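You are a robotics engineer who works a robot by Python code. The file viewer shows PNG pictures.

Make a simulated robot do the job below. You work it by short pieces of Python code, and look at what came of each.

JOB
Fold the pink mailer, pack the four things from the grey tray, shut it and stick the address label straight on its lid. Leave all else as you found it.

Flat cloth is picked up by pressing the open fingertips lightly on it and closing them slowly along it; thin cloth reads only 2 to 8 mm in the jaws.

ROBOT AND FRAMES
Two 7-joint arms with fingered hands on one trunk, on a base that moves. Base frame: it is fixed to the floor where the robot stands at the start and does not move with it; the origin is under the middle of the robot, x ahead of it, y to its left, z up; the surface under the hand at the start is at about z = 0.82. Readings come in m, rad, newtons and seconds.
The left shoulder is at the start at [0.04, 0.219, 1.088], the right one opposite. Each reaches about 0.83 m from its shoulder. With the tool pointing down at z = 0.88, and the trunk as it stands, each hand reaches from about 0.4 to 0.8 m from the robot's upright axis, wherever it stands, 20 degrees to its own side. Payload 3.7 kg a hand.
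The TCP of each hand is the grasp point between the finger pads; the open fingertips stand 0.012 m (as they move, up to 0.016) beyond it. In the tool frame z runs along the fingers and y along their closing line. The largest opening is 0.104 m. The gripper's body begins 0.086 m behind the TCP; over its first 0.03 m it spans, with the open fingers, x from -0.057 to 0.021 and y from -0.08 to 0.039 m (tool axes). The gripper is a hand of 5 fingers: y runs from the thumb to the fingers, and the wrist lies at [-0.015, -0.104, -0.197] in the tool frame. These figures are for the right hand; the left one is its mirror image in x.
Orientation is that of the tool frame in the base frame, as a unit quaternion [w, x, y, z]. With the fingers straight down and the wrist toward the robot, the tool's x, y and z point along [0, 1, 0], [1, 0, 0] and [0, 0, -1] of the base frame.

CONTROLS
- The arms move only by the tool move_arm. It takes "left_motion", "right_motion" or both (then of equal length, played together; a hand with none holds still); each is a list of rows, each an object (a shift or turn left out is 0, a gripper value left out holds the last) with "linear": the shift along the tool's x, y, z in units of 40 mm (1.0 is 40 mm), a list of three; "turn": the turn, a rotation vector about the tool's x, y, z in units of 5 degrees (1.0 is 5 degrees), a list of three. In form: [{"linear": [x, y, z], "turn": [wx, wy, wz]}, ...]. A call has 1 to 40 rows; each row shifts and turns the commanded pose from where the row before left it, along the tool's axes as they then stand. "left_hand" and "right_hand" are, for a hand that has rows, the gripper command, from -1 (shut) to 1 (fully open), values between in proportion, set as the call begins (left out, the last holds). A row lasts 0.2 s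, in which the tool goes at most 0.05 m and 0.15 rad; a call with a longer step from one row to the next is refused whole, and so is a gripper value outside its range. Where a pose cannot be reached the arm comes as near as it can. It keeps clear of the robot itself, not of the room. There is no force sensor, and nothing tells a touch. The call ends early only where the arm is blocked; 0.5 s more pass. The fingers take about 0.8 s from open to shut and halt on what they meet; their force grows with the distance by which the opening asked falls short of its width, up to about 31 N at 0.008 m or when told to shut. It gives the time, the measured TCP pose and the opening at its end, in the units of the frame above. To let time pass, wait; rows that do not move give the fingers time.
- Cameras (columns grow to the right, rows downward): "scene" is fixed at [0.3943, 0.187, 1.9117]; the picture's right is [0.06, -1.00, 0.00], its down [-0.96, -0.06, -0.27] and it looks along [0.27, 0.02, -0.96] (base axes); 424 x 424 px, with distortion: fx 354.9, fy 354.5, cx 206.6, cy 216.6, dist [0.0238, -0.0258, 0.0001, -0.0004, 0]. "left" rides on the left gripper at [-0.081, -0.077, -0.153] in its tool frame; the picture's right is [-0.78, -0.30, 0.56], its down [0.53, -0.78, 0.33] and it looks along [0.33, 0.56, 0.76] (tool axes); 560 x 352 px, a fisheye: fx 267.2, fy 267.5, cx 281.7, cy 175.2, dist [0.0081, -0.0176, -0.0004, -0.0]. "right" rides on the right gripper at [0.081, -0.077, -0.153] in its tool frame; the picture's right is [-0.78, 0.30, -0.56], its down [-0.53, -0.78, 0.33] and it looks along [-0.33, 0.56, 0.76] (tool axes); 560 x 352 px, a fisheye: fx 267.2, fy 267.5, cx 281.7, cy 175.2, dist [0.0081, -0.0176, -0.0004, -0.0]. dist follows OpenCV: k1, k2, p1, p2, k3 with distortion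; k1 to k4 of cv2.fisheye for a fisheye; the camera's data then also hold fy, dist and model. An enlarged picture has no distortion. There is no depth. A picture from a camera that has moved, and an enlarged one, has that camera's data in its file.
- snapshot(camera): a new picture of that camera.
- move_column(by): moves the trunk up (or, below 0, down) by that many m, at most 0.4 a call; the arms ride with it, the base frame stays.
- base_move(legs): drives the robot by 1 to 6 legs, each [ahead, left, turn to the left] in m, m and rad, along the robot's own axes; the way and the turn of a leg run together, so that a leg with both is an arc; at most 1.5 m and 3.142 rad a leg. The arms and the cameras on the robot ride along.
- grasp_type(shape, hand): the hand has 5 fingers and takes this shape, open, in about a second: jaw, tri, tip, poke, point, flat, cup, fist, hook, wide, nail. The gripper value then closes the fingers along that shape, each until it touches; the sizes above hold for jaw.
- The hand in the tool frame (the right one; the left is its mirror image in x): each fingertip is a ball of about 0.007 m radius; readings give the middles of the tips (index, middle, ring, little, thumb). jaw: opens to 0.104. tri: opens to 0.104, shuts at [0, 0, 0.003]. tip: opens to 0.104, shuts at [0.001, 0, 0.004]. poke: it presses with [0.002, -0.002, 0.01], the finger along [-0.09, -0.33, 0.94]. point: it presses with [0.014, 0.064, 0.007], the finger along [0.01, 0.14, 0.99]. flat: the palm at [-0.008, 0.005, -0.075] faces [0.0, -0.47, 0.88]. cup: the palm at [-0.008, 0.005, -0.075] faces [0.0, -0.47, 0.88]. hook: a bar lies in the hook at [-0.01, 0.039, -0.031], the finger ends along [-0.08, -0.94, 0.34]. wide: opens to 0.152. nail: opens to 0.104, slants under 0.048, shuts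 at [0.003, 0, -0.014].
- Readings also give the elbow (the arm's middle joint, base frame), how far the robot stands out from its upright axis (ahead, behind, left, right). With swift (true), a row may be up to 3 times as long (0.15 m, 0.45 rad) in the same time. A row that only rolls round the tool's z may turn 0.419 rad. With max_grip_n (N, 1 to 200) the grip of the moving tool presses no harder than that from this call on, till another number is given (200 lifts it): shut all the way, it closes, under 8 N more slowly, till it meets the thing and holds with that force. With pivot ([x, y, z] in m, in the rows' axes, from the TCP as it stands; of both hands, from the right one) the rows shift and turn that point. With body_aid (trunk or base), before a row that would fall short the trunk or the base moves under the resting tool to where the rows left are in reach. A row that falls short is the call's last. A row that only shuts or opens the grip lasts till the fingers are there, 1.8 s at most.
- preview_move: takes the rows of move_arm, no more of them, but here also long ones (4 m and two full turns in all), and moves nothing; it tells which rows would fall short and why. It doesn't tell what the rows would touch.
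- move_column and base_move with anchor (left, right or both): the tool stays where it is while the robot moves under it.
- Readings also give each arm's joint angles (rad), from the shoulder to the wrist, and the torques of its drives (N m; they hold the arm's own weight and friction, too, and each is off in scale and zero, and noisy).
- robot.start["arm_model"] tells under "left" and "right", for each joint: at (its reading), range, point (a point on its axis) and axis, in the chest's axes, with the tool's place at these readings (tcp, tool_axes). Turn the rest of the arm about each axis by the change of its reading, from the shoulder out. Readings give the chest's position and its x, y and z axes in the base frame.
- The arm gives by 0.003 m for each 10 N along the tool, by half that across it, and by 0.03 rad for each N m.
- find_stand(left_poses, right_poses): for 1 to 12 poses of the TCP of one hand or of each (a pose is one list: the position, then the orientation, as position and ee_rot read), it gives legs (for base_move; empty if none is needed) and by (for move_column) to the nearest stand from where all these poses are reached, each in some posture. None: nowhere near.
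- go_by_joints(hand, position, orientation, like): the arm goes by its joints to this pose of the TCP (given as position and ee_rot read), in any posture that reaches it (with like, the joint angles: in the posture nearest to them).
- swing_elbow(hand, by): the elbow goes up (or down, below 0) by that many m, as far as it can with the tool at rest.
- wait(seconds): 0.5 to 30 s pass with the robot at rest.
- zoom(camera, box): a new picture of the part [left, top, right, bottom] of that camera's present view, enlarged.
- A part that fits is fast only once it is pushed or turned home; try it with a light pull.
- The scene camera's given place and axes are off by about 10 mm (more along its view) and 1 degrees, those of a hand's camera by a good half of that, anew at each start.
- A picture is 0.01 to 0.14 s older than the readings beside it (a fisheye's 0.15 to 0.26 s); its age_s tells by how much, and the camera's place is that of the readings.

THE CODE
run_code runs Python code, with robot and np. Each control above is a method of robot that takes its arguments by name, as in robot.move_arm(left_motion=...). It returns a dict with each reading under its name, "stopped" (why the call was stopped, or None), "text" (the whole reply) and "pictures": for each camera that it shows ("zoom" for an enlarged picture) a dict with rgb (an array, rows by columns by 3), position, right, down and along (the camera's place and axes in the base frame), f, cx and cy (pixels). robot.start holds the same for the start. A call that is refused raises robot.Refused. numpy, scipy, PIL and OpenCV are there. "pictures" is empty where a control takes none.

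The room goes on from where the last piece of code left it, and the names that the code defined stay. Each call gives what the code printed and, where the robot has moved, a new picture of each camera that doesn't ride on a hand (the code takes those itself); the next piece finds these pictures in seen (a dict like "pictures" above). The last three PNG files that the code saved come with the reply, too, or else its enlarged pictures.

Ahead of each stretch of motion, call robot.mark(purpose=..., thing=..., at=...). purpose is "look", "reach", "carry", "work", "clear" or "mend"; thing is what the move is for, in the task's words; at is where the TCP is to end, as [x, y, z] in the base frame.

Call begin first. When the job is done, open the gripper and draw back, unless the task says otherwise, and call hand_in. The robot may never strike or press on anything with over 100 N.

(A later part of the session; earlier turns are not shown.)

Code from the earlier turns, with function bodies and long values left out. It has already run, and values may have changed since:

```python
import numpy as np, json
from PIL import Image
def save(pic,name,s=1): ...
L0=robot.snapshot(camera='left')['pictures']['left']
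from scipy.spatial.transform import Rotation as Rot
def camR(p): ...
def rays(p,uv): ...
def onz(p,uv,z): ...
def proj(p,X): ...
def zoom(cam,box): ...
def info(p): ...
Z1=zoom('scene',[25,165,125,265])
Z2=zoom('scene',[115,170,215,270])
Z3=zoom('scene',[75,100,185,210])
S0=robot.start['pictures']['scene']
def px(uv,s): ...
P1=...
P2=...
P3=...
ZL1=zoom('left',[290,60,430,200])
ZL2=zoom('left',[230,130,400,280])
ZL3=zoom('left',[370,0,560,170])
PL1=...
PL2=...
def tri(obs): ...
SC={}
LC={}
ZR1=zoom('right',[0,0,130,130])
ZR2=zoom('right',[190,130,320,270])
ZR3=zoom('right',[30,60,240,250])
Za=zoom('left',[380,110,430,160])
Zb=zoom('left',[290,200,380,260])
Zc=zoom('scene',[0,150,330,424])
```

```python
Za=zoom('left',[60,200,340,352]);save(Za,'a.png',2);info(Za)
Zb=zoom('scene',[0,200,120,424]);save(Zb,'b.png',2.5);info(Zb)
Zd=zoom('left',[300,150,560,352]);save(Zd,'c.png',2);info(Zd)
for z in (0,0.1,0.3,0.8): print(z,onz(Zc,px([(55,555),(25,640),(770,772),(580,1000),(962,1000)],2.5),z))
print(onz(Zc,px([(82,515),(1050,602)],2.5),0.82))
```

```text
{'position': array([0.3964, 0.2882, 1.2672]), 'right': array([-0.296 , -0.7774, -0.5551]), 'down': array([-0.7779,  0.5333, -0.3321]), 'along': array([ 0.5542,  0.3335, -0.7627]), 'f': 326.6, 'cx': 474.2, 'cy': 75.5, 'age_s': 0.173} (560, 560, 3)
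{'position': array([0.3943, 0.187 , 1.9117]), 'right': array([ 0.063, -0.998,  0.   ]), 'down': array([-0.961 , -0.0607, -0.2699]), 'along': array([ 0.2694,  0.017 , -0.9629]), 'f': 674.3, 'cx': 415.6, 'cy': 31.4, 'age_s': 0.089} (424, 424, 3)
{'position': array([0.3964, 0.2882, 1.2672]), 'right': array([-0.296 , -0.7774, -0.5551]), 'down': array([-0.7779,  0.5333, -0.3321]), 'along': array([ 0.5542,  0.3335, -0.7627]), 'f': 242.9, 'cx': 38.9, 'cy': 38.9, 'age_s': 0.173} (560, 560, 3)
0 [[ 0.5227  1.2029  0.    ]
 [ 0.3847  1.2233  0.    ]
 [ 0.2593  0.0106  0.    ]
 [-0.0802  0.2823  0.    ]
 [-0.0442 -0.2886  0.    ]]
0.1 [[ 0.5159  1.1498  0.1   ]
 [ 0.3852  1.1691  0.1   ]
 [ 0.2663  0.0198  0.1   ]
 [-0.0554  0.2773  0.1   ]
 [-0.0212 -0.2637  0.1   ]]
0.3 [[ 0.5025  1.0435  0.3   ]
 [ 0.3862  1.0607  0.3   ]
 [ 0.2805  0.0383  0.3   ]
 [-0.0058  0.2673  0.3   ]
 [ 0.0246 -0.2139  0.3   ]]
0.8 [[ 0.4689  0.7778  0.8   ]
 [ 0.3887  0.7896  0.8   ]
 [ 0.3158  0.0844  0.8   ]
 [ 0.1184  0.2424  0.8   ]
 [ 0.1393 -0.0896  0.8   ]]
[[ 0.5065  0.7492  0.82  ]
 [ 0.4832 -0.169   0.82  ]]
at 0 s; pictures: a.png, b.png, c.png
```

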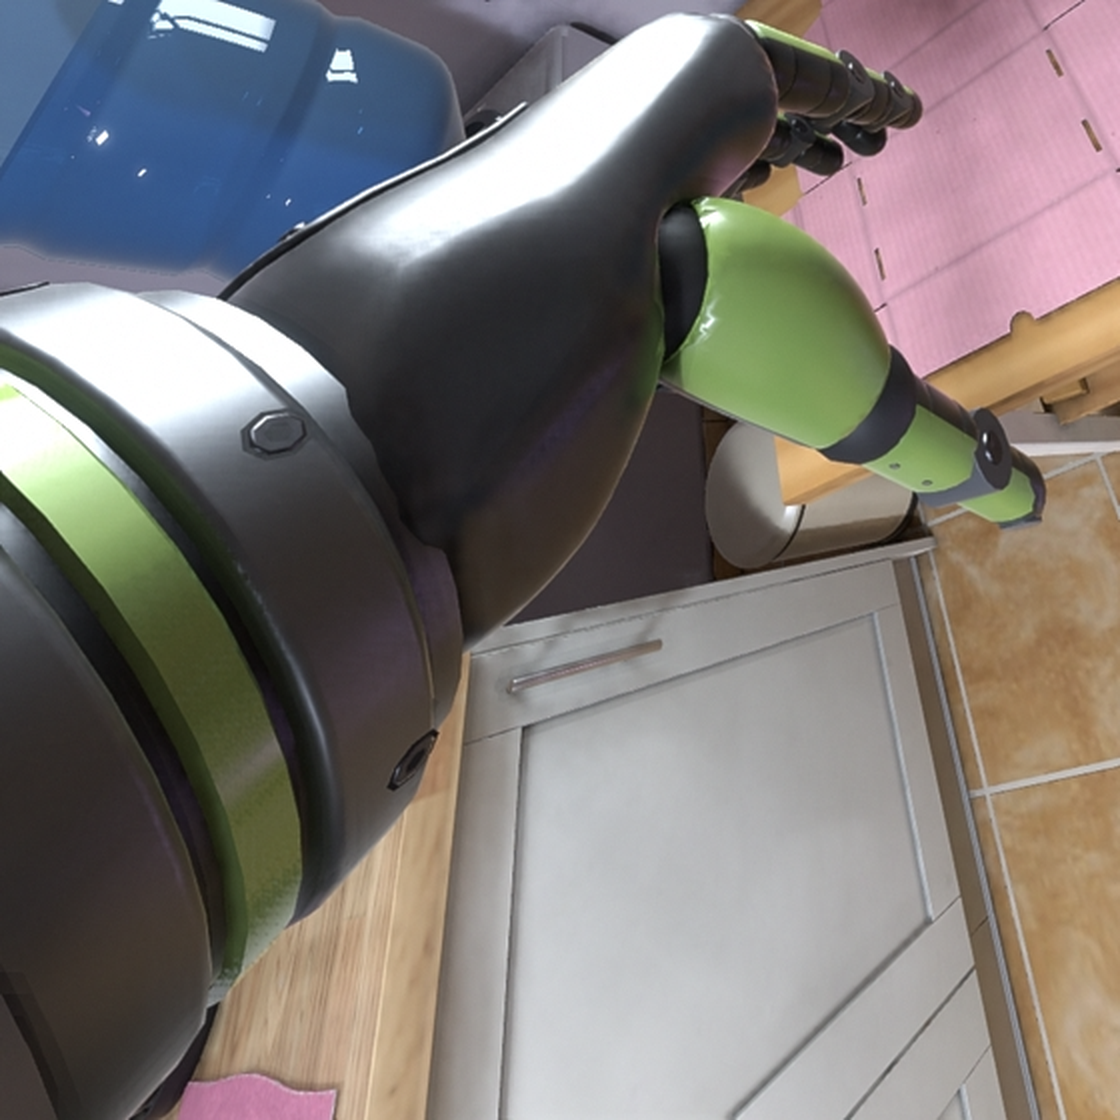

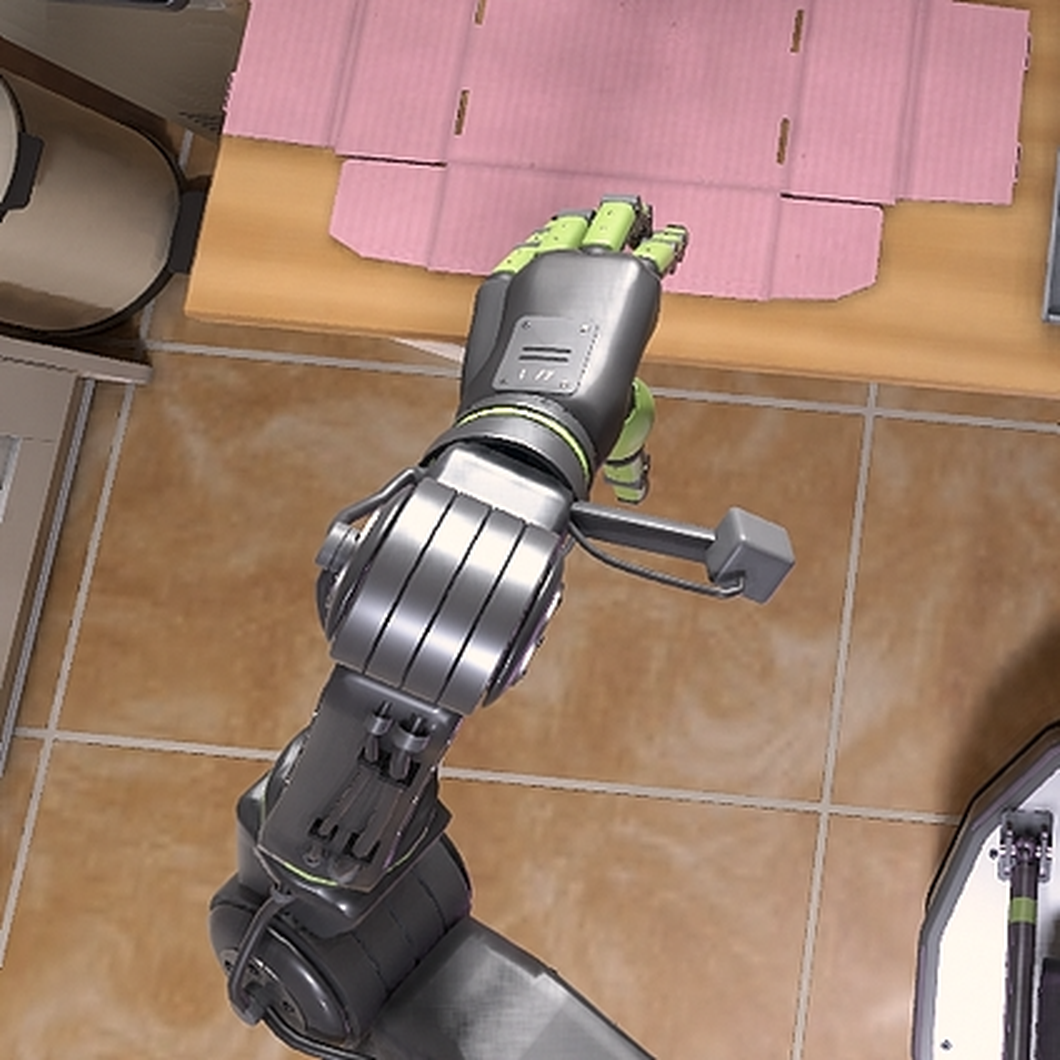

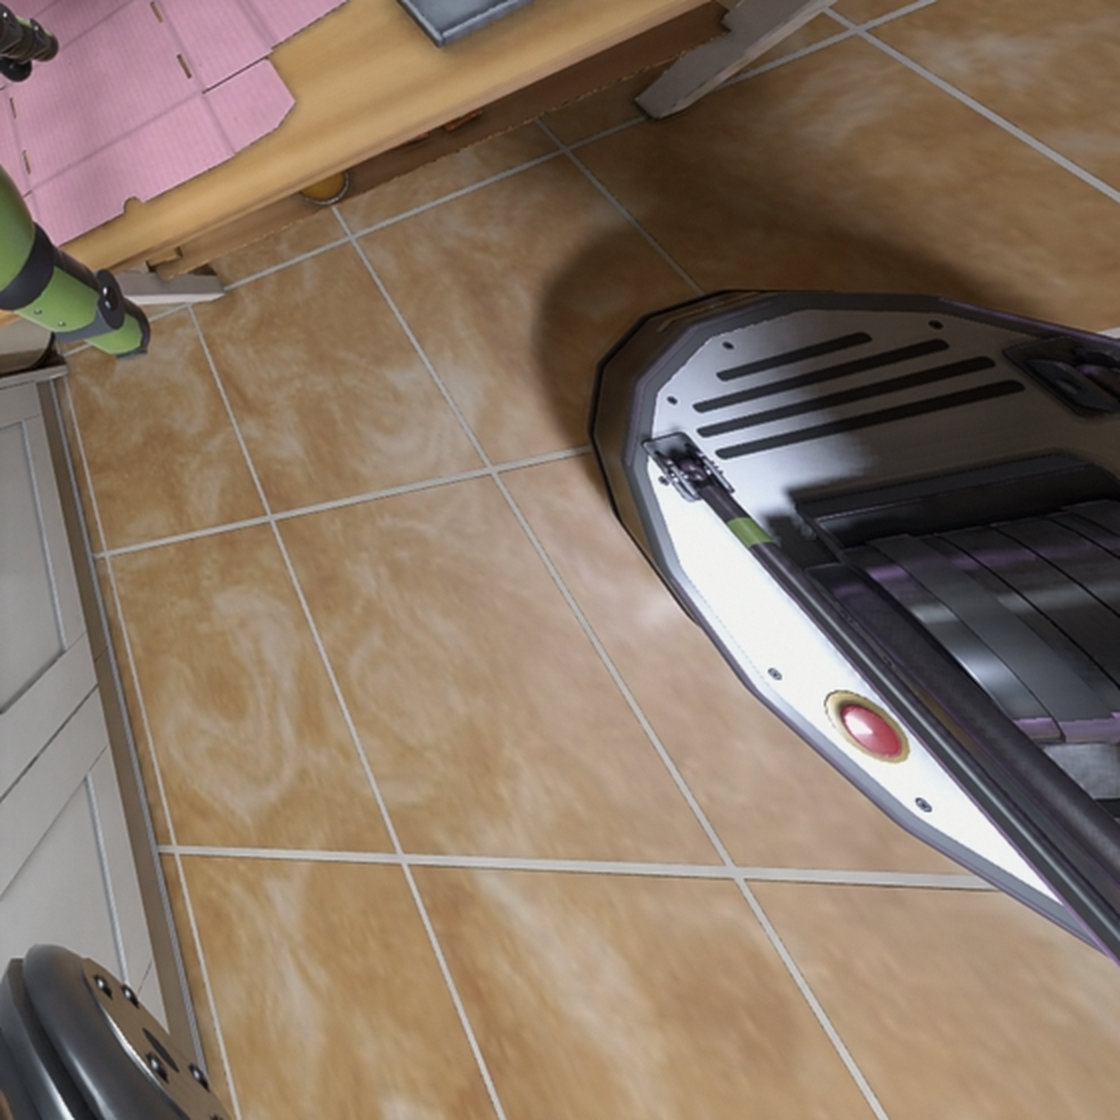

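```python
for z in (0,0.5,0.9,1.0): print(z,onz(Zc,px([(110,375),(0,220),(60,5),(175,45)],2.5),z))
ZT=zoom('scene',[203,170,308,280]);save(ZT,'a.png',3);info(ZT)
ZD=zoom('scene',[296,192,356,252]);save(ZD,'b.png',2.5);info(ZD)
ZLt=zoom('left',[410,0,540,130]);save(ZLt,'c.png',2.5);info(ZLt)
```

```text
0 [[ 0.8327  1.1716  0.    ]
 [ 1.1046  1.4239  0.    ]
 [ 1.5444  1.4063  0.    ]
 [ 1.4737  1.1735 -0.    ]]
0.5 [[0.7181 0.9141 0.5   ]
 [0.9188 1.1004 0.5   ]
 [1.2436 1.0874 0.5   ]
 [1.1914 0.9155 0.5   ]]
0.9 [[0.6263 0.7081 0.9   ]
 [0.7702 0.8416 0.9   ]
 [1.003  0.8323 0.9   ]
 [0.9655 0.7091 0.9   ]]
1.0 [[0.6034 0.6566 1.    ]
 [0.733  0.7769 1.    ]
 [0.9428 0.7685 1.    ]
 [0.9091 0.6575 1.    ]]
{'position': array([0.3943, 0.187 , 1.9117]), 'right': array([ 0.063, -0.998,  0.   ]), 'down': array([-0.961 , -0.0607, -0.2699]), 'along': array([ 0.2694,  0.017 , -0.9629]), 'f': 1367.4, 'cx': 23.7, 'cy': 179.6, 'age_s': 0.089} (424, 424, 3)
{'position': array([0.3943, 0.187 , 1.9117]), 'right': array([ 0.063, -0.998,  0.   ]), 'down': array([-0.961 , -0.0607, -0.2699]), 'along': array([ 0.2694,  0.017 , -0.9629]), 'f': 2508.2, 'cx': -629.9, 'cy': 173.8, 'age_s': 0.089} (424, 424, 3)
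{'position': array([0.3964, 0.2882, 1.2672]), 'right': array([-0.296 , -0.7774, -0.5551]), 'down': array([-0.7779,  0.5333, -0.3321]), 'along': array([ 0.5542,  0.3335, -0.7627]), 'f': 285.8, 'cx': -53.0, 'cy': 612.7, 'age_s': 0.173} (560, 560, 3)
at 0 s; pictures: a.png, b.png, c.png
```

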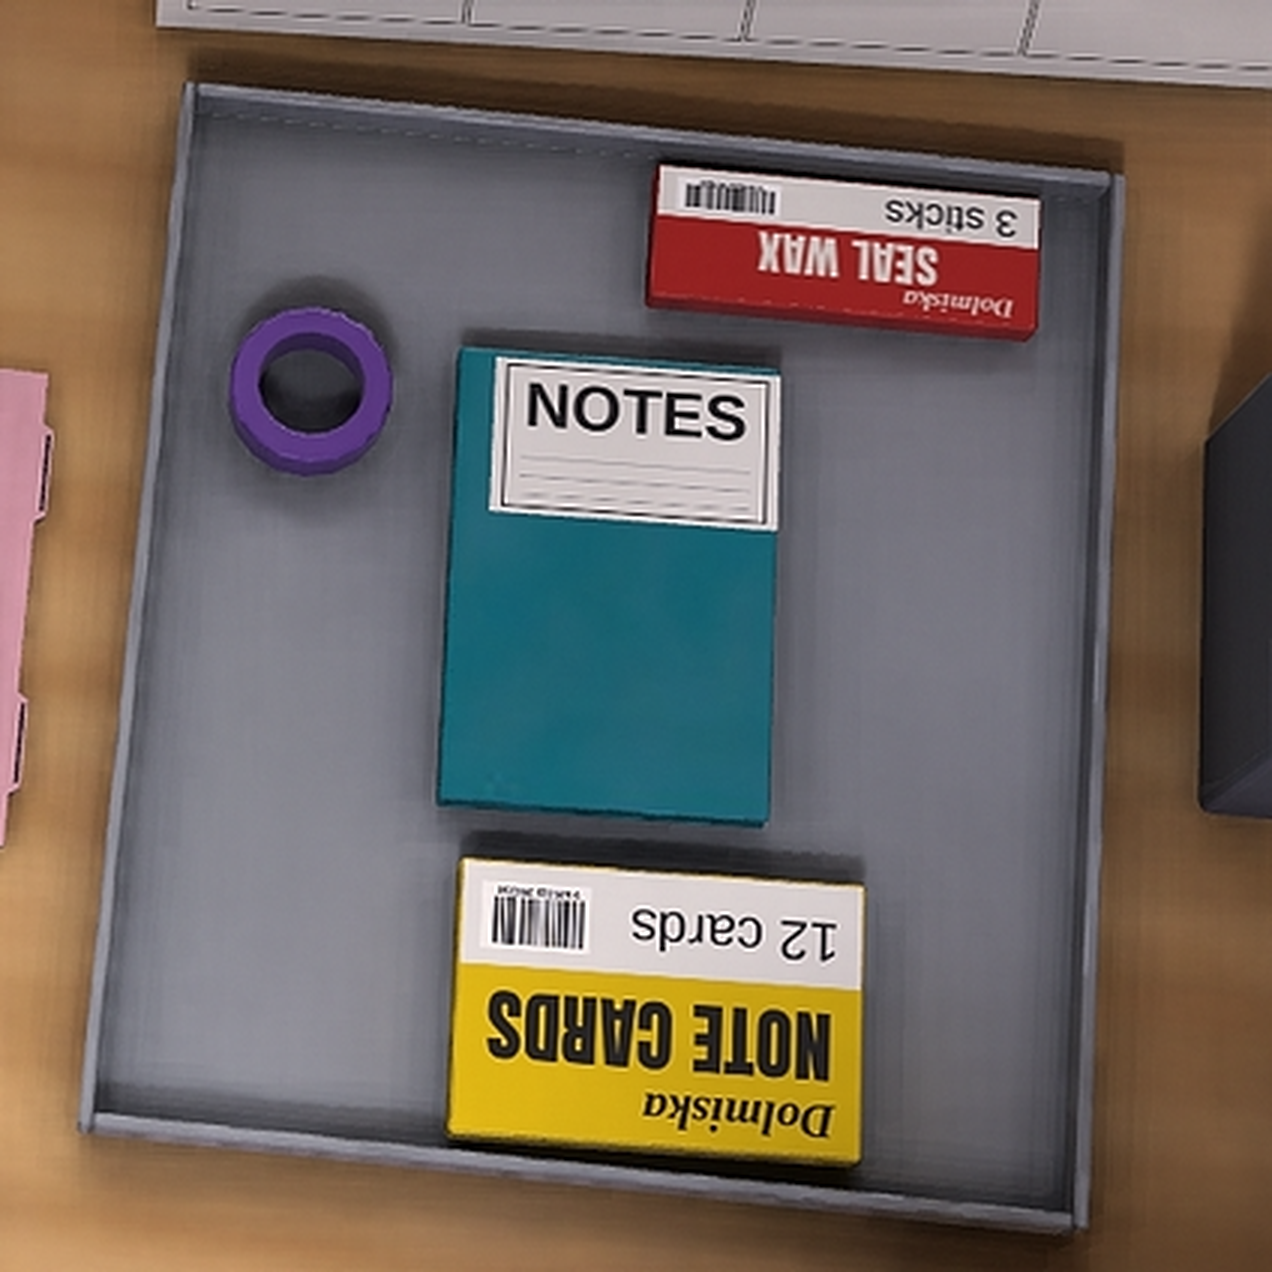

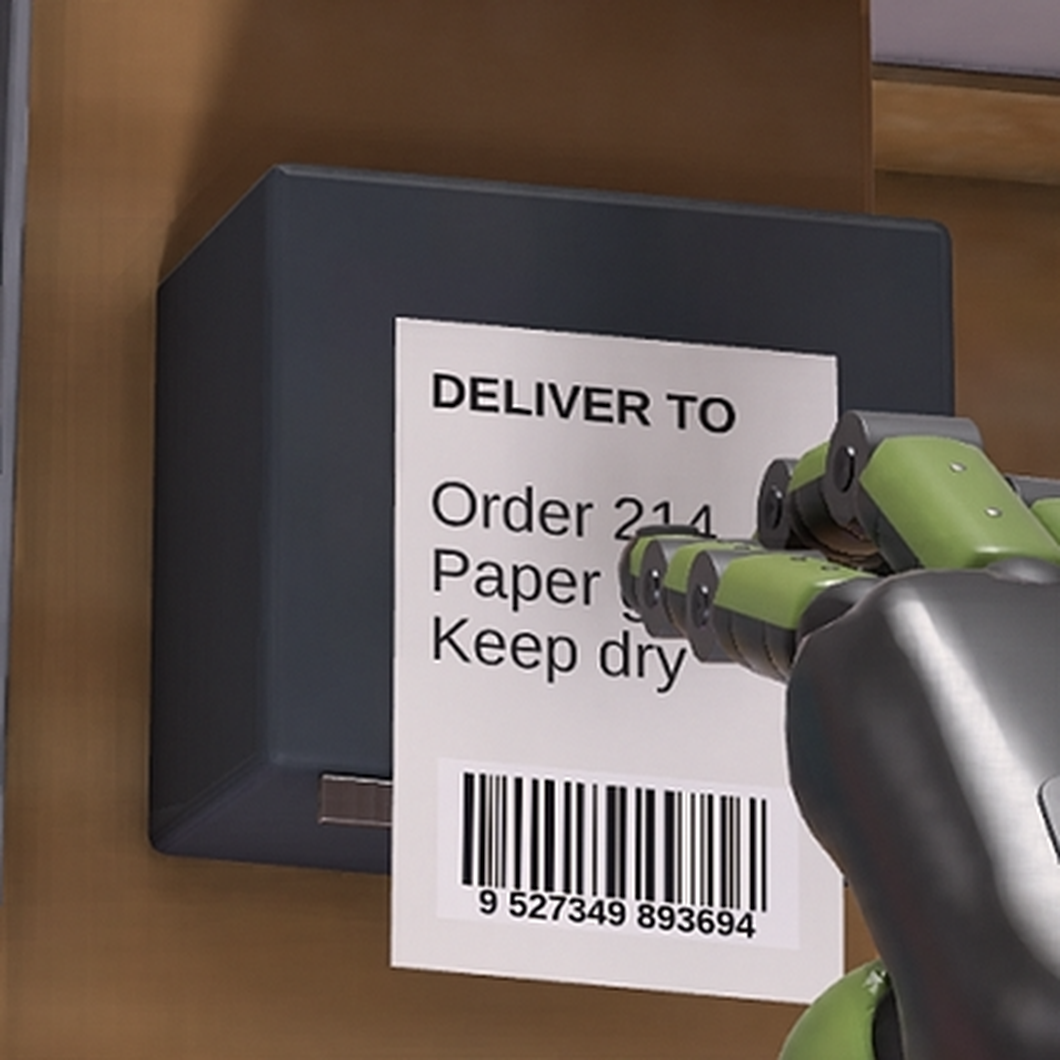

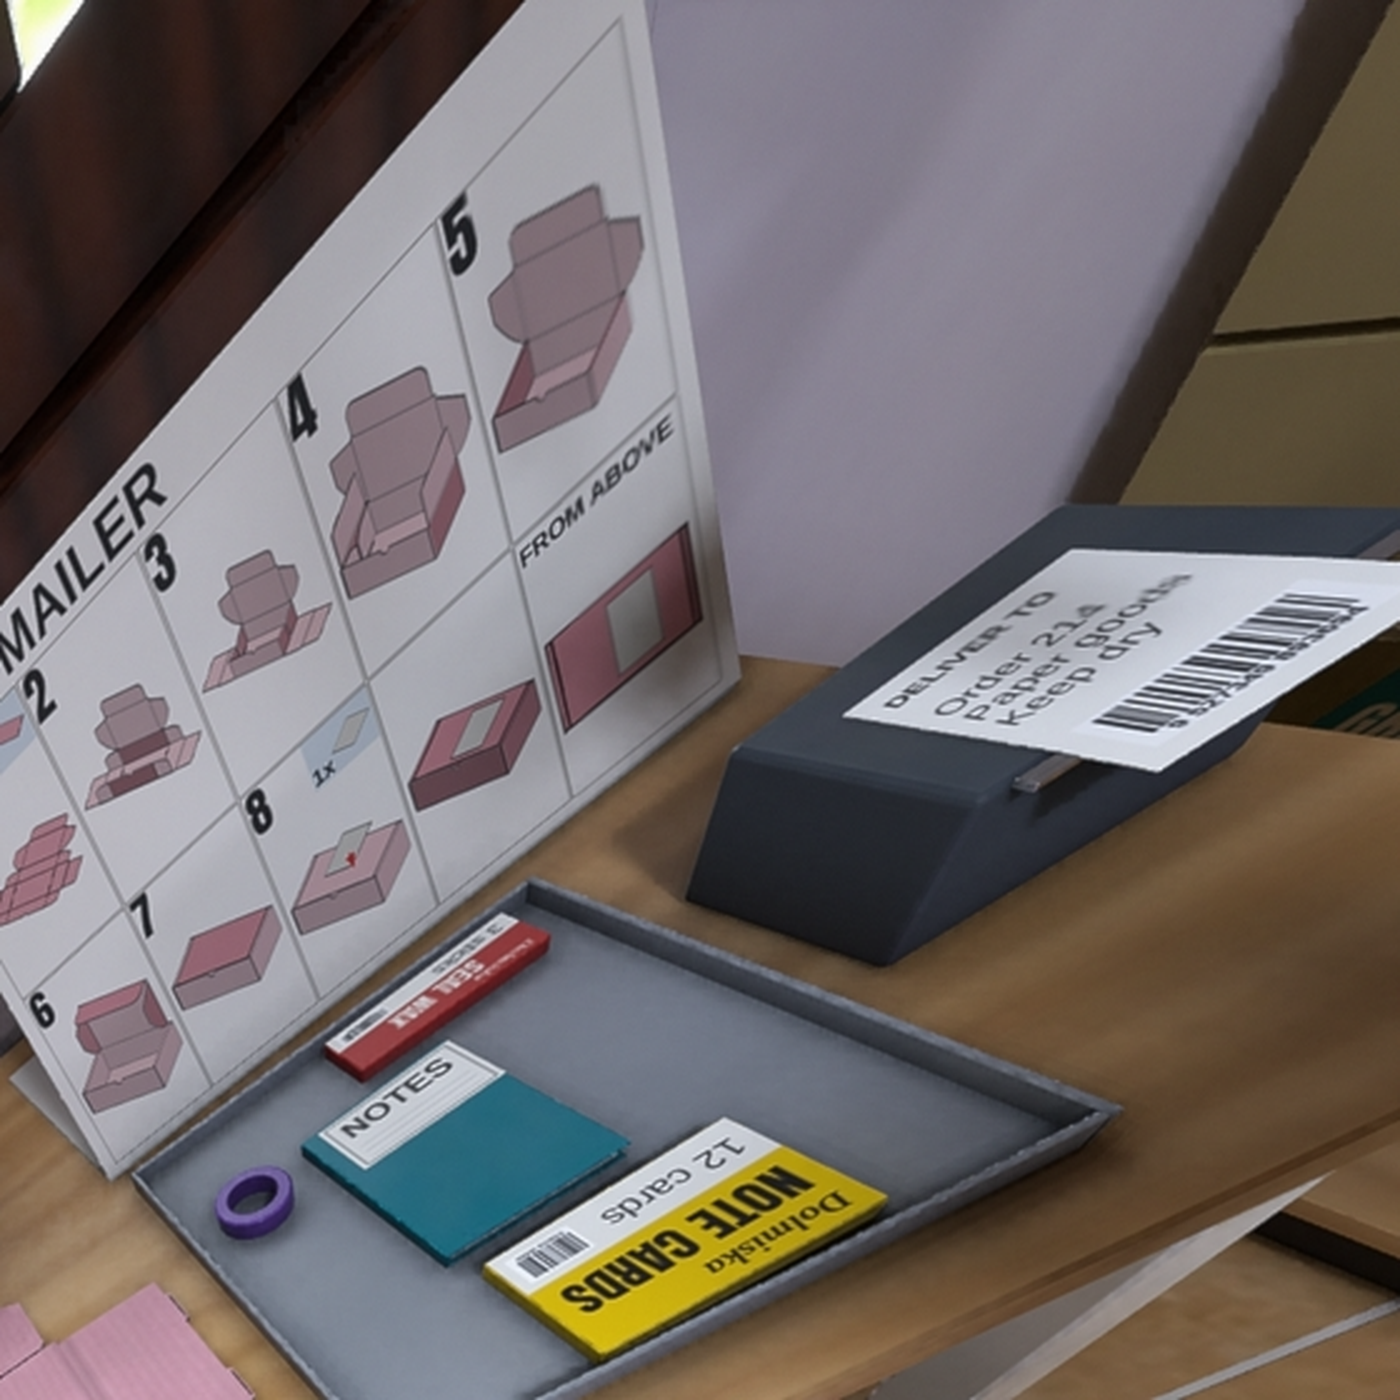

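```python
from scipy.optimize import least_squares
from PIL import ImageDraw
OBS=[]
def add(cam,pic,s,d):
    for k,v in d.items(): OBS.append((k,cam,pic,px(v,s)))
keep=['innerR_far','innerR_near','outerR_far','outerR_near','slotRf_a','slotRf_b','slotRn_a','slotRn_b','earRf_1','earRn_1','dustR1','dustR2','slotLf_a','slotLf_b','slotLn_a','slotLn_b','frontR_top','earRn_2','lidR_far','lidL_far','innerL_far','innerL_near','outerL_far','outerL_near','earLf_1','earLn_1','earLn_2','frontL_top','dustL1','dustL2']
for k in keep: OBS.append((k,'scene',SC[k][0],SC[k][1]))
for k in LC: OBS.append((k,'left',LC[k][0],LC[k][1]))
add('right',ZR1,2,dict(innerR_far=(635,874),innerR_near=(358,1000),earRf_1=(571,721),dustR1=(729,656),dustR2=(667,669),lidR_far=(668,568),outerR_far=(491,761),outerR_near=(97,879)))
add('right',ZR3,2,dict(innerR_far=(429,186),innerR_near=(51,359),note_fl=(722,340),note_nl=(495,526),note_nr=(727,653),note_fr=(899,458),nlab_nl=(671,411),nlab_nr=(842,521),card_fl=(472,563),card_fr=(762,716),card_nl=(273,724),card_nr=(632,885),wax_fl=(893,346),wax_fr=(1068,476),waxw_l=(881,362),waxw_r=(1055,494),cardw_l=(404,621),cardw_r=(712,776)))
add('right',ZR2,2,dict(lab_fl=(568,233),lab_fr=(868,449),lab_nl=(294,760),lab_nr=(668,976)))
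add('scene',ZT,3,dict(note_fl=(458,348),note_nl=(437,800),note_nr=(768,820),note_fr=(782,372),nlab_nl=(490,511),nlab_nr=(777,531),card_fl=(459,856),card_fr=(866,884),card_nl=(447,1134),card_nr=(861,1161),wax_fl=(659,166),wax_fr=(1040,198),waxw_l=(657,213),waxw_r=(1038,249),cardw_l=(457,963),cardw_r=(864,990)))
add('scene',ZD,2.5,dict(lab_fl=(396,317),lab_fr=(836,355),lab_nl=(391,965)))
add('left',ZLt,2.5,dict(lab_fl=(843,715),lab_fr=(1071,549),lab_nl=(1156,772),note_fl=(303,1148),note_nl=(450,1257),note_nr=(630,1143),note_fr=(452,1040),nlab_nl=(364,1169),nlab_nr=(508,1072),card_fl=(484,1263),card_fr=(727,1117),card_nl=(599,1353),card_nr=(887,1195),wax_fl=(324,1044),wax_fr=(505,912),cardw_l=(516,1294),cardw_r=(781,1145)))
CAL={c:np.zeros(6) for c in('scene','left','right')}
def cor(p,cam,cal=None):
    c=(cal or CAL)[cam];R=camR(p);q=dict(p)
    q['position']=np.array(p['position'])+R@c[:3]
    R2=R@Rot.from_rotvec(c[3:]).as_matrix()
    q['right'],q['down'],q['along']=R2.T
    return q
FLAT=['slotRf_a','slotRf_b','slotRn_a','slotRn_b','slotLf_a','slotLf_b','slotLn_a','slotLn_b']
KNOWN=[]  # (cam,pic,uv,X,sigma_rad)
ZPRIOR=[0.822,0.004]
def bundle(verbose=True):
    names=sorted({o[0] for o in OBS if sum(1 for q in OBS if q[0]==o[0])>=2})
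    ob=[o for o in OBS if o[0] in names]
    X0=np.array([tri([(cor(o[2],o[1]),o[3]) for o in ob if o[0]==n])[0] for n in names])
    cams=['scene','left','right']
    loc=[camR(o[2]).T@rays(o[2],o[3])[0] for o in ob];Rs=[camR(o[2]) for o in ob];ps=[np.array(o[2]['position']) for o in ob]
    idx=[names.index(o[0]) for o in ob];ci=[cams.index(o[1]) for o in ob]
    loc=np.array(loc);Rs=np.array(Rs);ps=np.array(ps);idx=np.array(idx);ci=np.array(ci)
    sig=np.where(ci==0,0.0005,0.0009)
    fl=[names.index(n) for n in FLAT if n in names]
    def res(v):
        C=v[:18].reshape(3,6);z0=v[18];X=v[19:].reshape(-1,3)
        Rc=Rot.from_rotvec(C[:,3:]).as_matrix()
        d=np.einsum('nij,nj->ni',Rs@Rc[ci],loc);o=ps+np.einsum('nij,nj->ni',Rs,C[ci,:3])
        w=X[idx]-o;w/=np.linalg.norm(w,axis=1,keepdims=True)
        r=[((w-d)/sig[:,None]).ravel()]
        r+=[C[0,:3]/[0.007,0.007,0.012],C[0,3:]/0.012,C[1,:3]/0.004,C[1,3:]/0.007,C[2,:3]/0.004,C[2,3:]/0.007]
        r.append((X[fl,2]-z0)/0.0002);r.append([(z0-ZPRIOR[0])/ZPRIOR[1]])
        for cam,p,uv,Xk,s in KNOWN:
            i=cams.index(cam);R=camR(p);dd=R@Rc[i]@R.T@rays(p,uv)[0];ww=Xk-(np.array(p['position'])+R@C[i,:3]);r.append((ww/np.linalg.norm(ww)-dd)/s)
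        return np.concatenate(r)
    v0=np.r_[np.concatenate([CAL[c] for c in cams]),0.822,X0.ravel()]
    s=least_squares(res,v0,loss='soft_l1',x_scale=0.001)
    C=s.x[:18].reshape(3,6)
    for i,c in enumerate(cams): CAL[c]=C[i].copy()
    PTS=dict(zip(names,s.x[19:].reshape(-1,3)))
    e=np.linalg.norm(s.fun[:3*len(ob)].reshape(-1,3),axis=1)
    cov=np.linalg.inv(s.jac.T@s.jac)
    if verbose:
        print(C,'z0',s.x[18],'rms',np.sqrt((e**2).mean()));print(np.sqrt(np.diag(cov))[:19])
        print([(ob[i][0],ob[i][1],round(e[i],1)) for i in np.argsort(-e)[:6]])
    return PTS
PTS=bundle()
for k,v in PTS.items(): print(k,v)
def pose(r,h):
    q=r[h+'_ee_rot'];return np.array(r[h+'_position']),Rot.from_quat([q[1],q[2],q[3],q[0]]).as_matrix()
def tips(r,h):
    p,R=pose(r,h);return p+np.array(r[h+'_fingertips'])@R.T
def draw(p,name,s=2,pts=None,lines=None,balls=None):
    im=Image.fromarray(np.asarray(p['rgb']).astype(np.uint8));im=im.resize((int(im.width*s),int(im.height*s)),Image.LANCZOS);d=ImageDraw.Draw(im)
    f=lambda X:(proj(p,X)+0.5)*s-0.5
    if pts is not None:
        for u,v in f(pts): d.line([u-6,v,u+6,v],fill=(0,255,255));d.line([u,v-6,u,v+6],fill=(0,255,255))
    for L in lines or []:
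        L=np.array(L);L=np.concatenate([np.linspace(L[i],L[i+1],8) for i in range(len(L)-1)])
        if (((L-p['position'])@p['along'])>0.01).all(): d.line([tuple(a) for a in f(L)],fill=(0,255,0),width=1)
    if balls is not None:
        for X in balls:
            w=X-p['position'];w/=np.linalg.norm(w);a=np.cross(w,[0.3,0.2,1]);a/=np.linalg.norm(a);b=np.cross(w,a)
            t=np.linspace(0,2*np.pi,40)[:,None];d.line([tuple(x) for x in f(X+0.007*(np.cos(t)*a+np.sin(t)*b))],fill=(255,255,0),width=1)
    im.save(name);return im
r=robot.start
F1=zoom('left',[205,130,285,210]);F2=zoom('right',[280,130,360,210]);F3=zoom('left',[270,270,330,330]);F4=zoom('right',[230,280,290,340])
ims=[draw(cor(F,h),'t.png',1.25,balls=tips(r,h)) for F,h in((F1,'left'),(F2,'right'),(F3,'left'),(F4,'right'))]
def mosaic(ims,name,nc=2):
    w=max(i.width for i in ims);h=max(i.height for i in ims);nr=(len(ims)+nc-1)//nc
    M=Image.new('RGB',(w*nc,h*nr))
    for k,i in enumerate(ims): M.paste(i,((k%nc)*w,(k//nc)*h))
    M.save(name)
import os;os.remove('t.png')
mosaic(ims,'a.png')
```

```text
[[ 0.0097 -0.0065 -0.0176 -0.0044  0.0027  0.0013]
 [ 0.0025  0.0078 -0.0034  0.0062  0.0005  0.0023]
 [-0.0036 -0.0042  0.01   -0.0031  0.0036 -0.0032]] z0 0.8247424318866985 rms 1.3829265271163684
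[0.0078 0.0068 0.0111 0.0062 0.0065 0.0052 0.0045 0.006  0.0047 0.0057 0.0043 0.0046 0.0054 0.0046 0.0051 0.0051 0.0054 0.0049 0.005 ]
[('cardw_l', 'left', np.float64(9.2)), ('note_fr', 'left', np.float64(4.6)), ('note_nl', 'scene', np.float64(3.2)), ('card_fr', 'left', np.float64(3.1)), ('card_nl', 'scene', np.float64(2.9)), ('wax_fl', 'right', np.float64(2.3))]
card_fl [0.6141 0.0825 0.8406]
card_fr [ 0.613  -0.0254  0.8423]
card_nl [0.5412 0.0839 0.8392]
card_nr [ 0.5396 -0.0258  0.8398]
cardw_l [0.5863 0.0832 0.8378]
cardw_r [ 0.5842 -0.0246  0.842 ]
dustR1 [0.9441 0.2956 0.827 ]
dustR2 [0.8927 0.297  0.8276]
earRf_1 [0.8112 0.2855 0.8272]
earRn_1 [0.5554 0.2929 0.822 ]
earRn_2 [0.5433 0.318  0.8224]
frontR_top [0.5388 0.3624 0.8237]
innerR_far [0.7483 0.2035 0.8259]
innerR_near [0.6127 0.2072 0.8262]
lab_fl [ 0.7216 -0.1432  0.9006]
lab_fr [ 0.7194 -0.2184  0.9009]
lab_nl [ 0.6092 -0.1409  0.8976]
lidR_far [0.9755 0.3584 0.8265]
nlab_nl [0.712  0.0787 0.8399]
nlab_nr [ 0.7102 -0.0005  0.8413]
note_fl [0.7593 0.0882 0.8371]
note_fr [ 0.7563 -0.0015  0.8427]
note_nl [0.6306 0.0882 0.8375]
note_nr [0.6302 0.0002 0.8383]
outerR_far [0.7578 0.2799 0.8256]
outerR_near [0.608  0.2841 0.8243]
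slotLf_a [0.7466 0.5792 0.8247]
slotLf_b [0.7163 0.5802 0.8247]
slotLn_a [0.6684 0.5813 0.8247]
slotLn_b [0.6378 0.5824 0.8247]
slotRf_a [0.74   0.3607 0.8247]
slotRf_b [0.7095 0.3615 0.8248]
slotRn_a [0.6619 0.3629 0.8247]
slotRn_b [0.6311 0.3637 0.8247]
wax_fl [0.8149 0.0351 0.8427]
wax_fr [ 0.8116 -0.0731  0.8436]
waxw_l [0.802  0.0345 0.8403]
waxw_r [ 0.7977 -0.0727  0.841 ]
at 0 s; pictures: a.png
```

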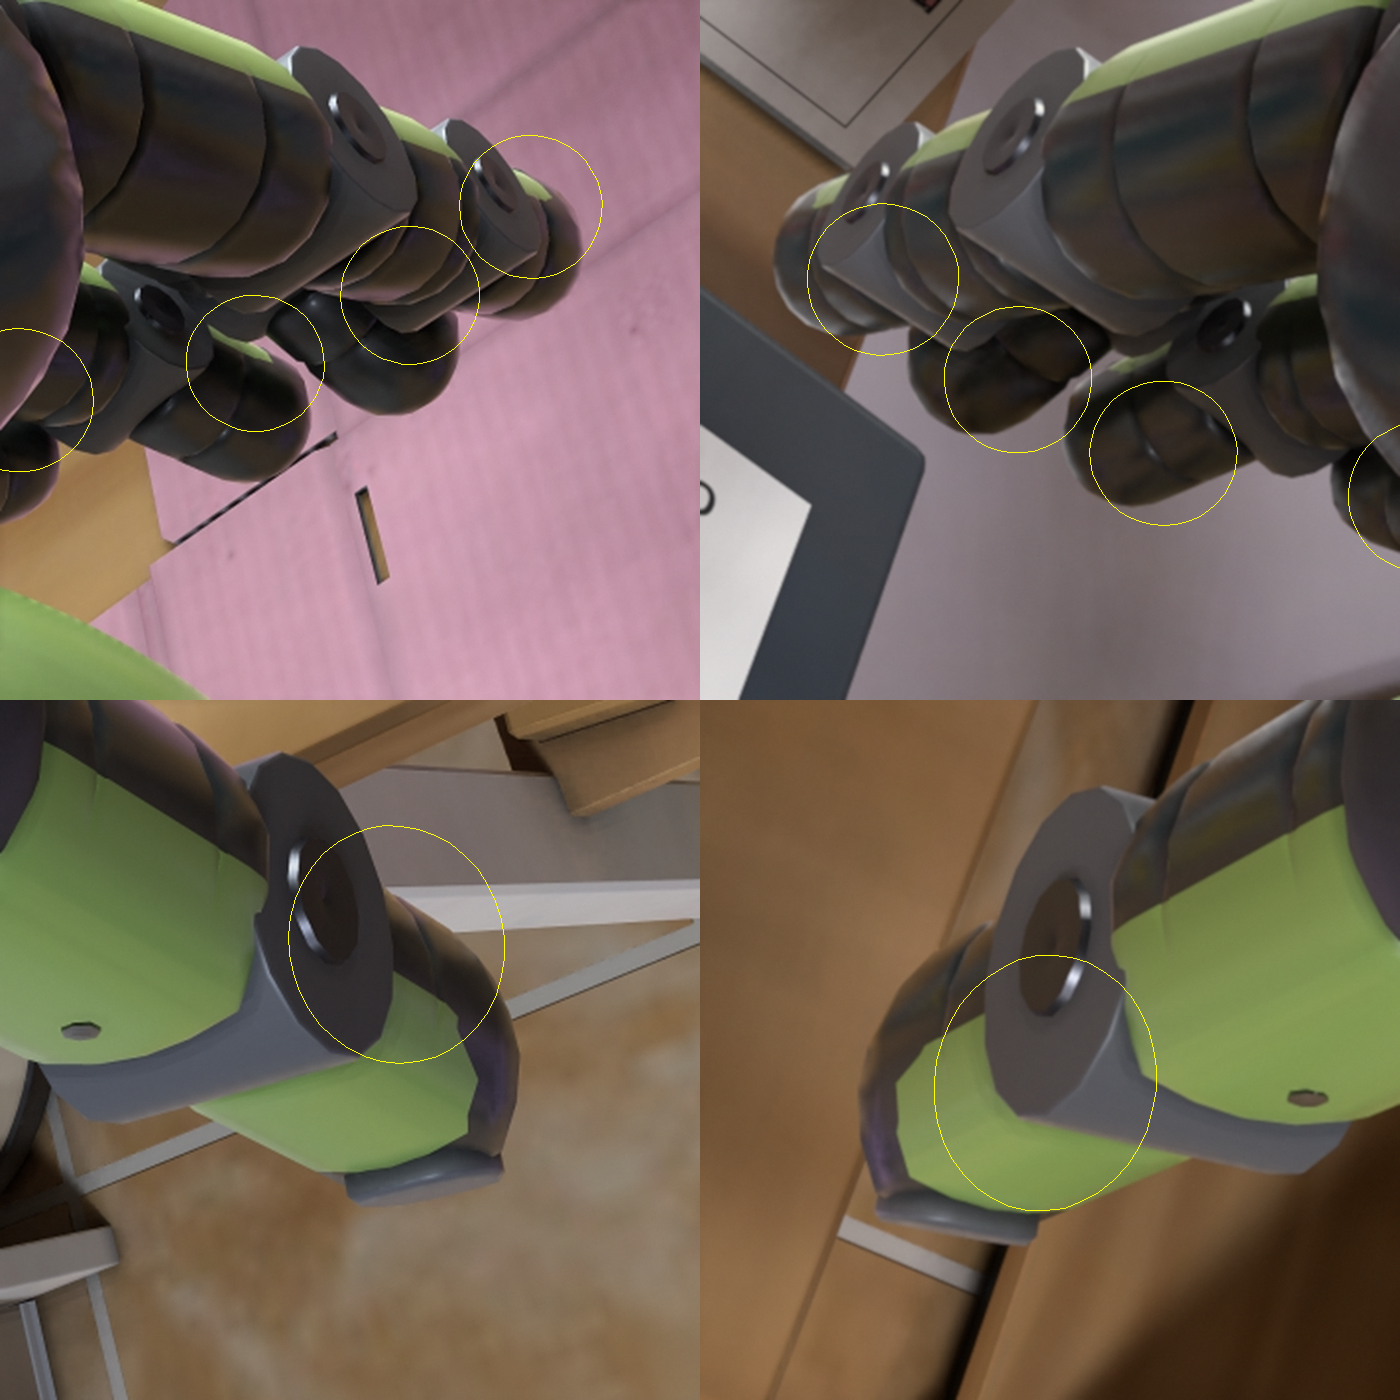

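```python
OBS[:]=[o for o in OBS if not (o[0] in('cardw_l','note_fr','card_fr') and o[1]=='left')]
tl=tips(r,'left');tr=tips(r,'right')
KNOWN[:]=[('left',F1,px((510,248),1.25),tl[0],0.004),('left',F1,px((389,346),1.25),tl[1],0.004),('left',F1,px((242,413),1.25),tl[2],0.004),
('right',F2,px((149,256),1.25),tr[0],0.004),('right',F2,px((281,360),1.25),tr[1],0.004),('right',F2,px((438,434),1.25),tr[2],0.004),
('left',F3,px((405,350),1.25),tl[4],0.008),('right',F4,px((278,385),1.25),tr[4],0.008)]
PTS=bundle()
for k,v in PTS.items(): print(k,v)
AM=robot.start['arm_model']
def fk(h,q,full=False):
    m=AM[h];R=np.eye(3);t=np.zeros(3);P=[];A=[]
    for i in range(7):
        a=np.array(m['axis'][i]);a=a/np.linalg.norm(a);p=np.array(m['point'][i])
        P.append(R@p+t);A.append(R@a)
        Ri=Rot.from_rotvec(a*(q[i]-m['at'][i])).as_matrix()
        t=R@(p-Ri@p)+t;R=R@Ri
    Ta=np.array(m['tool_axes']).T;u,s,vt=np.linalg.svd(Ta);Ta=u@vt
    if full: return R@np.array(m['tcp'])+t,R@Ta,np.array(P),np.array(A)
    return R@np.array(m['tcp'])+t,R@Ta
def chest(r): 
    M=np.array(r['chest axes']).T;u,s,vt=np.linalg.svd(M);return np.array(r['chest position']),u@vt
def ik(h,p,R,ch,q0,iters=60):
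    c,C=ch;pl=C.T@(np.array(p)-c);Rl=C.T@R;q=np.array(q0,float);rg=np.array(AM[h]['range']);mid=rg.mean(1);hw=(rg[:,1]-rg[:,0])/2
    for it in range(iters):
        x,X,P,A=fk(h,q,True)
        e=np.r_[pl-x,0.3*Rot.from_matrix(Rl@X.T).as_rotvec()]
        J=np.r_[np.cross(A,x-P).T,0.3*A.T]
        Ji=J.T@np.linalg.inv(J@J.T+1e-4*np.eye(6))
        g=-((q-mid)/hw)**5*0.1
        dq=Ji@e+(np.eye(7)-Ji@J)@g*(it<iters-10)
        n=np.abs(dq).max()
        if n>0.3:dq*=0.3/n
        q=np.clip(q+dq,rg[:,0]+0.02,rg[:,1]-0.02)
    x,X,P,A=fk(h,q,True)
    return q,np.linalg.norm(pl-x),np.linalg.norm(Rot.from_matrix(Rl@X.T).as_rotvec()),P@C.T+c
for h in('left','right'):
    x,X=fk(h,r[h+'_joint angles']);c,C=chest(r);print(C@x+c,r[h+'_position'])
```

```text
[[ 0.0115 -0.0106 -0.0183 -0.0053  0.005   0.0062]
 [ 0.0036  0.0035 -0.0014  0.0083  0.0025  0.0074]
 [-0.0004 -0.003   0.0137 -0.0054  0.0052  0.0008]] z0 0.822854216886363 rms 0.8650783571390726
[0.0064 0.0063 0.0025 0.0064 0.0057 0.0028 0.0011 0.0013 0.002  0.0052 0.004  0.0019 0.0011 0.0011 0.0019 0.0049 0.0048 0.0032 0.0029]
[('note_nl', 'scene', np.float64(3.2)), ('card_nl', 'scene', np.float64(2.9)), ('wax_fr', 'left', np.float64(2.2)), ('wax_fl', 'right', np.float64(2.1)), ('card_fl', 'scene', np.float64(2.0)), ('nlab_nl', 'left', np.float64(2.0))]
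card_fl [0.6174 0.0783 0.8379]
card_fr [ 0.6154 -0.0301  0.8414]
card_nl [0.5442 0.0801 0.8364]
card_nr [ 0.542  -0.03    0.8369]
cardw_l [0.5891 0.0789 0.8356]
cardw_r [ 0.5869 -0.029   0.8391]
dustR1 [0.9494 0.2904 0.8246]
dustR2 [0.8979 0.2921 0.8251]
earRf_1 [0.8161 0.2809 0.8247]
earRn_1 [0.5594 0.2898 0.82  ]
earRn_2 [0.5474 0.315  0.8205]
frontR_top [0.5431 0.3595 0.8221]
innerR_far [0.7526 0.1991 0.8233]
innerR_near [0.6166 0.2035 0.8234]
lab_fl [ 0.7242 -0.1489  0.8978]
lab_fr [ 0.7218 -0.2245  0.8979]
lab_nl [ 0.6114 -0.146   0.8949]
lidR_far [0.9812 0.3532 0.8242]
nlab_nl [0.7156 0.074  0.8372]
nlab_nr [ 0.7135 -0.0055  0.8385]
note_fl [0.7632 0.0833 0.8344]
note_fr [ 0.76   -0.0067  0.8402]
note_nl [0.634  0.0839 0.8347]
note_nr [ 0.6332 -0.0044  0.8354]
outerR_far [0.7626 0.2757 0.8231]
outerR_near [0.6123 0.2807 0.8217]
slotLf_a [0.7527 0.5757 0.8229]
slotLf_b [0.7222 0.5769 0.8229]
slotLn_a [0.6743 0.5783 0.8228]
slotLn_b [0.6437 0.5795 0.8229]
slotRf_a [0.7448 0.3567 0.8229]
slotRf_b [0.7142 0.3577 0.8229]
slotRn_a [0.6665 0.3594 0.8228]
slotRn_b [0.6356 0.3603 0.8229]
wax_fl [0.8187 0.0297 0.84  ]
wax_fr [ 0.8149 -0.0789  0.8407]
waxw_l [0.8057 0.0291 0.8378]
waxw_r [ 0.8008 -0.0784  0.8384]
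[0.4689 0.3681 1.1162] [0.4727, 0.369, 1.1144]
[ 0.5762 -0.1434  1.0598] [0.5784, -0.1424, 1.0585]
at 0 s; pictures: none, as the robot has not moved
```

```python
Zw=zoom('left',[0,80,170,220]);save(Zw,'a.png',2)
Zw2=zoom('scene',[0,50,110,210]);save(Zw2,'b.png',2)
print(tri([(cor(L0,'left'),px((283,257),2)),(cor(S0,'scene'),(9,71))]))
print('board tl',tri([(cor(ZR1,'right'),px((1022,248),2)),(cor(S0,'scene'),(219.5,85))]))
print('board bl',tri([(cor(ZR1,'right'),px((810,831),2)),(cor(ZT,'scene'),px((157,27),3))]))
print('tray fl',tri([(cor(ZR3,'right'),px((655,137),2)),(cor(ZT,'scene'),px((186,84),3))]))
print('tray fr',tri([(cor(ZR3,'right'),px((1107,488),2)),(cor(ZT,'scene'),px((1124,176),3))]))
print('tray nr',tri([(cor(ZR3,'right'),px((768,992),2)),(cor(ZT,'scene'),px((1086,1228),3))]))
print('tray nl',tri([(cor(ZL3,'left'),px((478,1366),2.5)),(cor(ZT,'scene'),px((80,1130),3))]))
print('table',onz(cor(Zc,'scene'),px([(82,515),(1050,602),(197,0)],2.5),0.821), onz(cor(Z3,'scene'),px([(30,5),(1050,90)],2.5),0.821))
B={}
for k in SC: B[k]=onz(cor(SC[k][0],'scene'),SC[k][1],0.8229)[0]
c0=np.mean([B[k] for k in FLAT],0);ey=(B['slotLf_a']+B['slotLn_b']-B['slotRf_a']-B['slotRn_b']);ey/=np.linalg.norm(ey);ex=np.cross(ey,[0,0,1])
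print(c0,ex)
for k in B: print(k,np.round([(B[k]-c0)@ex*1000,(B[k]-c0)@ey*1000],1))
```

```text
(array([1.1065, 0.8329, 0.9674]), [0.0026, 0.0026])
board tl (array([1.0065, 0.1723, 1.0884]), [0.001, 0.001])
board bl (array([0.859 , 0.1731, 0.8263]), [0.0002, 0.0002])
tray fl (array([0.8367, 0.1641, 0.8389]), [0.0001, 0.0001])
tray fr (array([ 0.8211, -0.1007,  0.8457]), [0.0004, 0.0004])
tray nr (array([ 0.527 , -0.0895,  0.8375]), [0.0001, 0.0001])
tray nl (array([0.5389, 0.1779, 0.8311]), [0.0, 0.0])
table [[ 0.5128  0.742   0.821 ]
 [ 0.4825 -0.1913  0.821 ]
 [ 1.0796  0.7233  0.821 ]] [[1.1073 0.6692 0.821 ]
 [1.0937 0.2907 0.821 ]]
[0.6942 0.468  0.8229] [ 0.9993 -0.0365  0.    ]
innerL_far [ 68.1 268. ]
innerL_near [-68.3 265.8]
outerL_far [ 75.  190.1]
outerL_near [-75.5 189.5]
spineL_far [ 71.2 195.9]
spineL_near [-71.4 195. ]
baseL_far [ 74.8 117.7]
baseL_near [-74.5 115.6]
slotLf_a [ 54.5 109.6]
slotLf_b [ 23.8 109.7]
slotLn_a [-23.9 109.7]
slotLn_b [-54.7 109.5]
earLf_1 [128.8 183.4]
earLf_2 [141.7 158.4]
backL_top [147.  113.6]
earLn_1 [-128.8  182.8]
earLn_2 [-142.4  157.4]
frontL_top [-147.2  112.7]
tableL_a [150.7 267.2]
tableL_b [-184.5  267. ]
innerR_far [  68.3 -266.5]
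innerR_near [ -67.8 -267.3]
outerR_far [  75.8 -189.4]
outerR_near [ -75.3 -190.3]
spineR_far [  71.1 -194.9]
spineR_near [ -71.4 -195.3]
baseR_far [  74.9 -116.4]
baseR_near [ -74.4 -117.4]
slotRf_a [  54.6 -109.3]
slotRf_b [  23.8 -109.6]
slotRn_a [ -23.5 -109.7]
slotRn_b [ -54.7 -109.9]
earRf_1 [ 129.3 -182.2]
earRf_2 [ 142.1 -157.3]
backR_top [ 147.1 -113.1]
earRn_1 [-128.8 -183.7]
earRn_2 [-141.5 -158.7]
frontR_top [-147.2 -113.9]
tray_nl [-143.6 -295.4]
lidL_far [292.1 106. ]
lidR_far [ 292.  -104.2]
lidL_near [148.1 105. ]
lidR_near [ 148.1 -105.8]
tuckL [357.9  84.8]
tuckR [358.3 -80.2]
dustL1 [263.  169.3]
dustL2 [211.6 169.4]
dustR1 [ 262.5 -168. ]
dustR2 [ 210.6 -168.1]
table_a [404.3 215.3]
table_b [ 404.5 -162.8]
at 0 s; pictures: a.png, b.png
```

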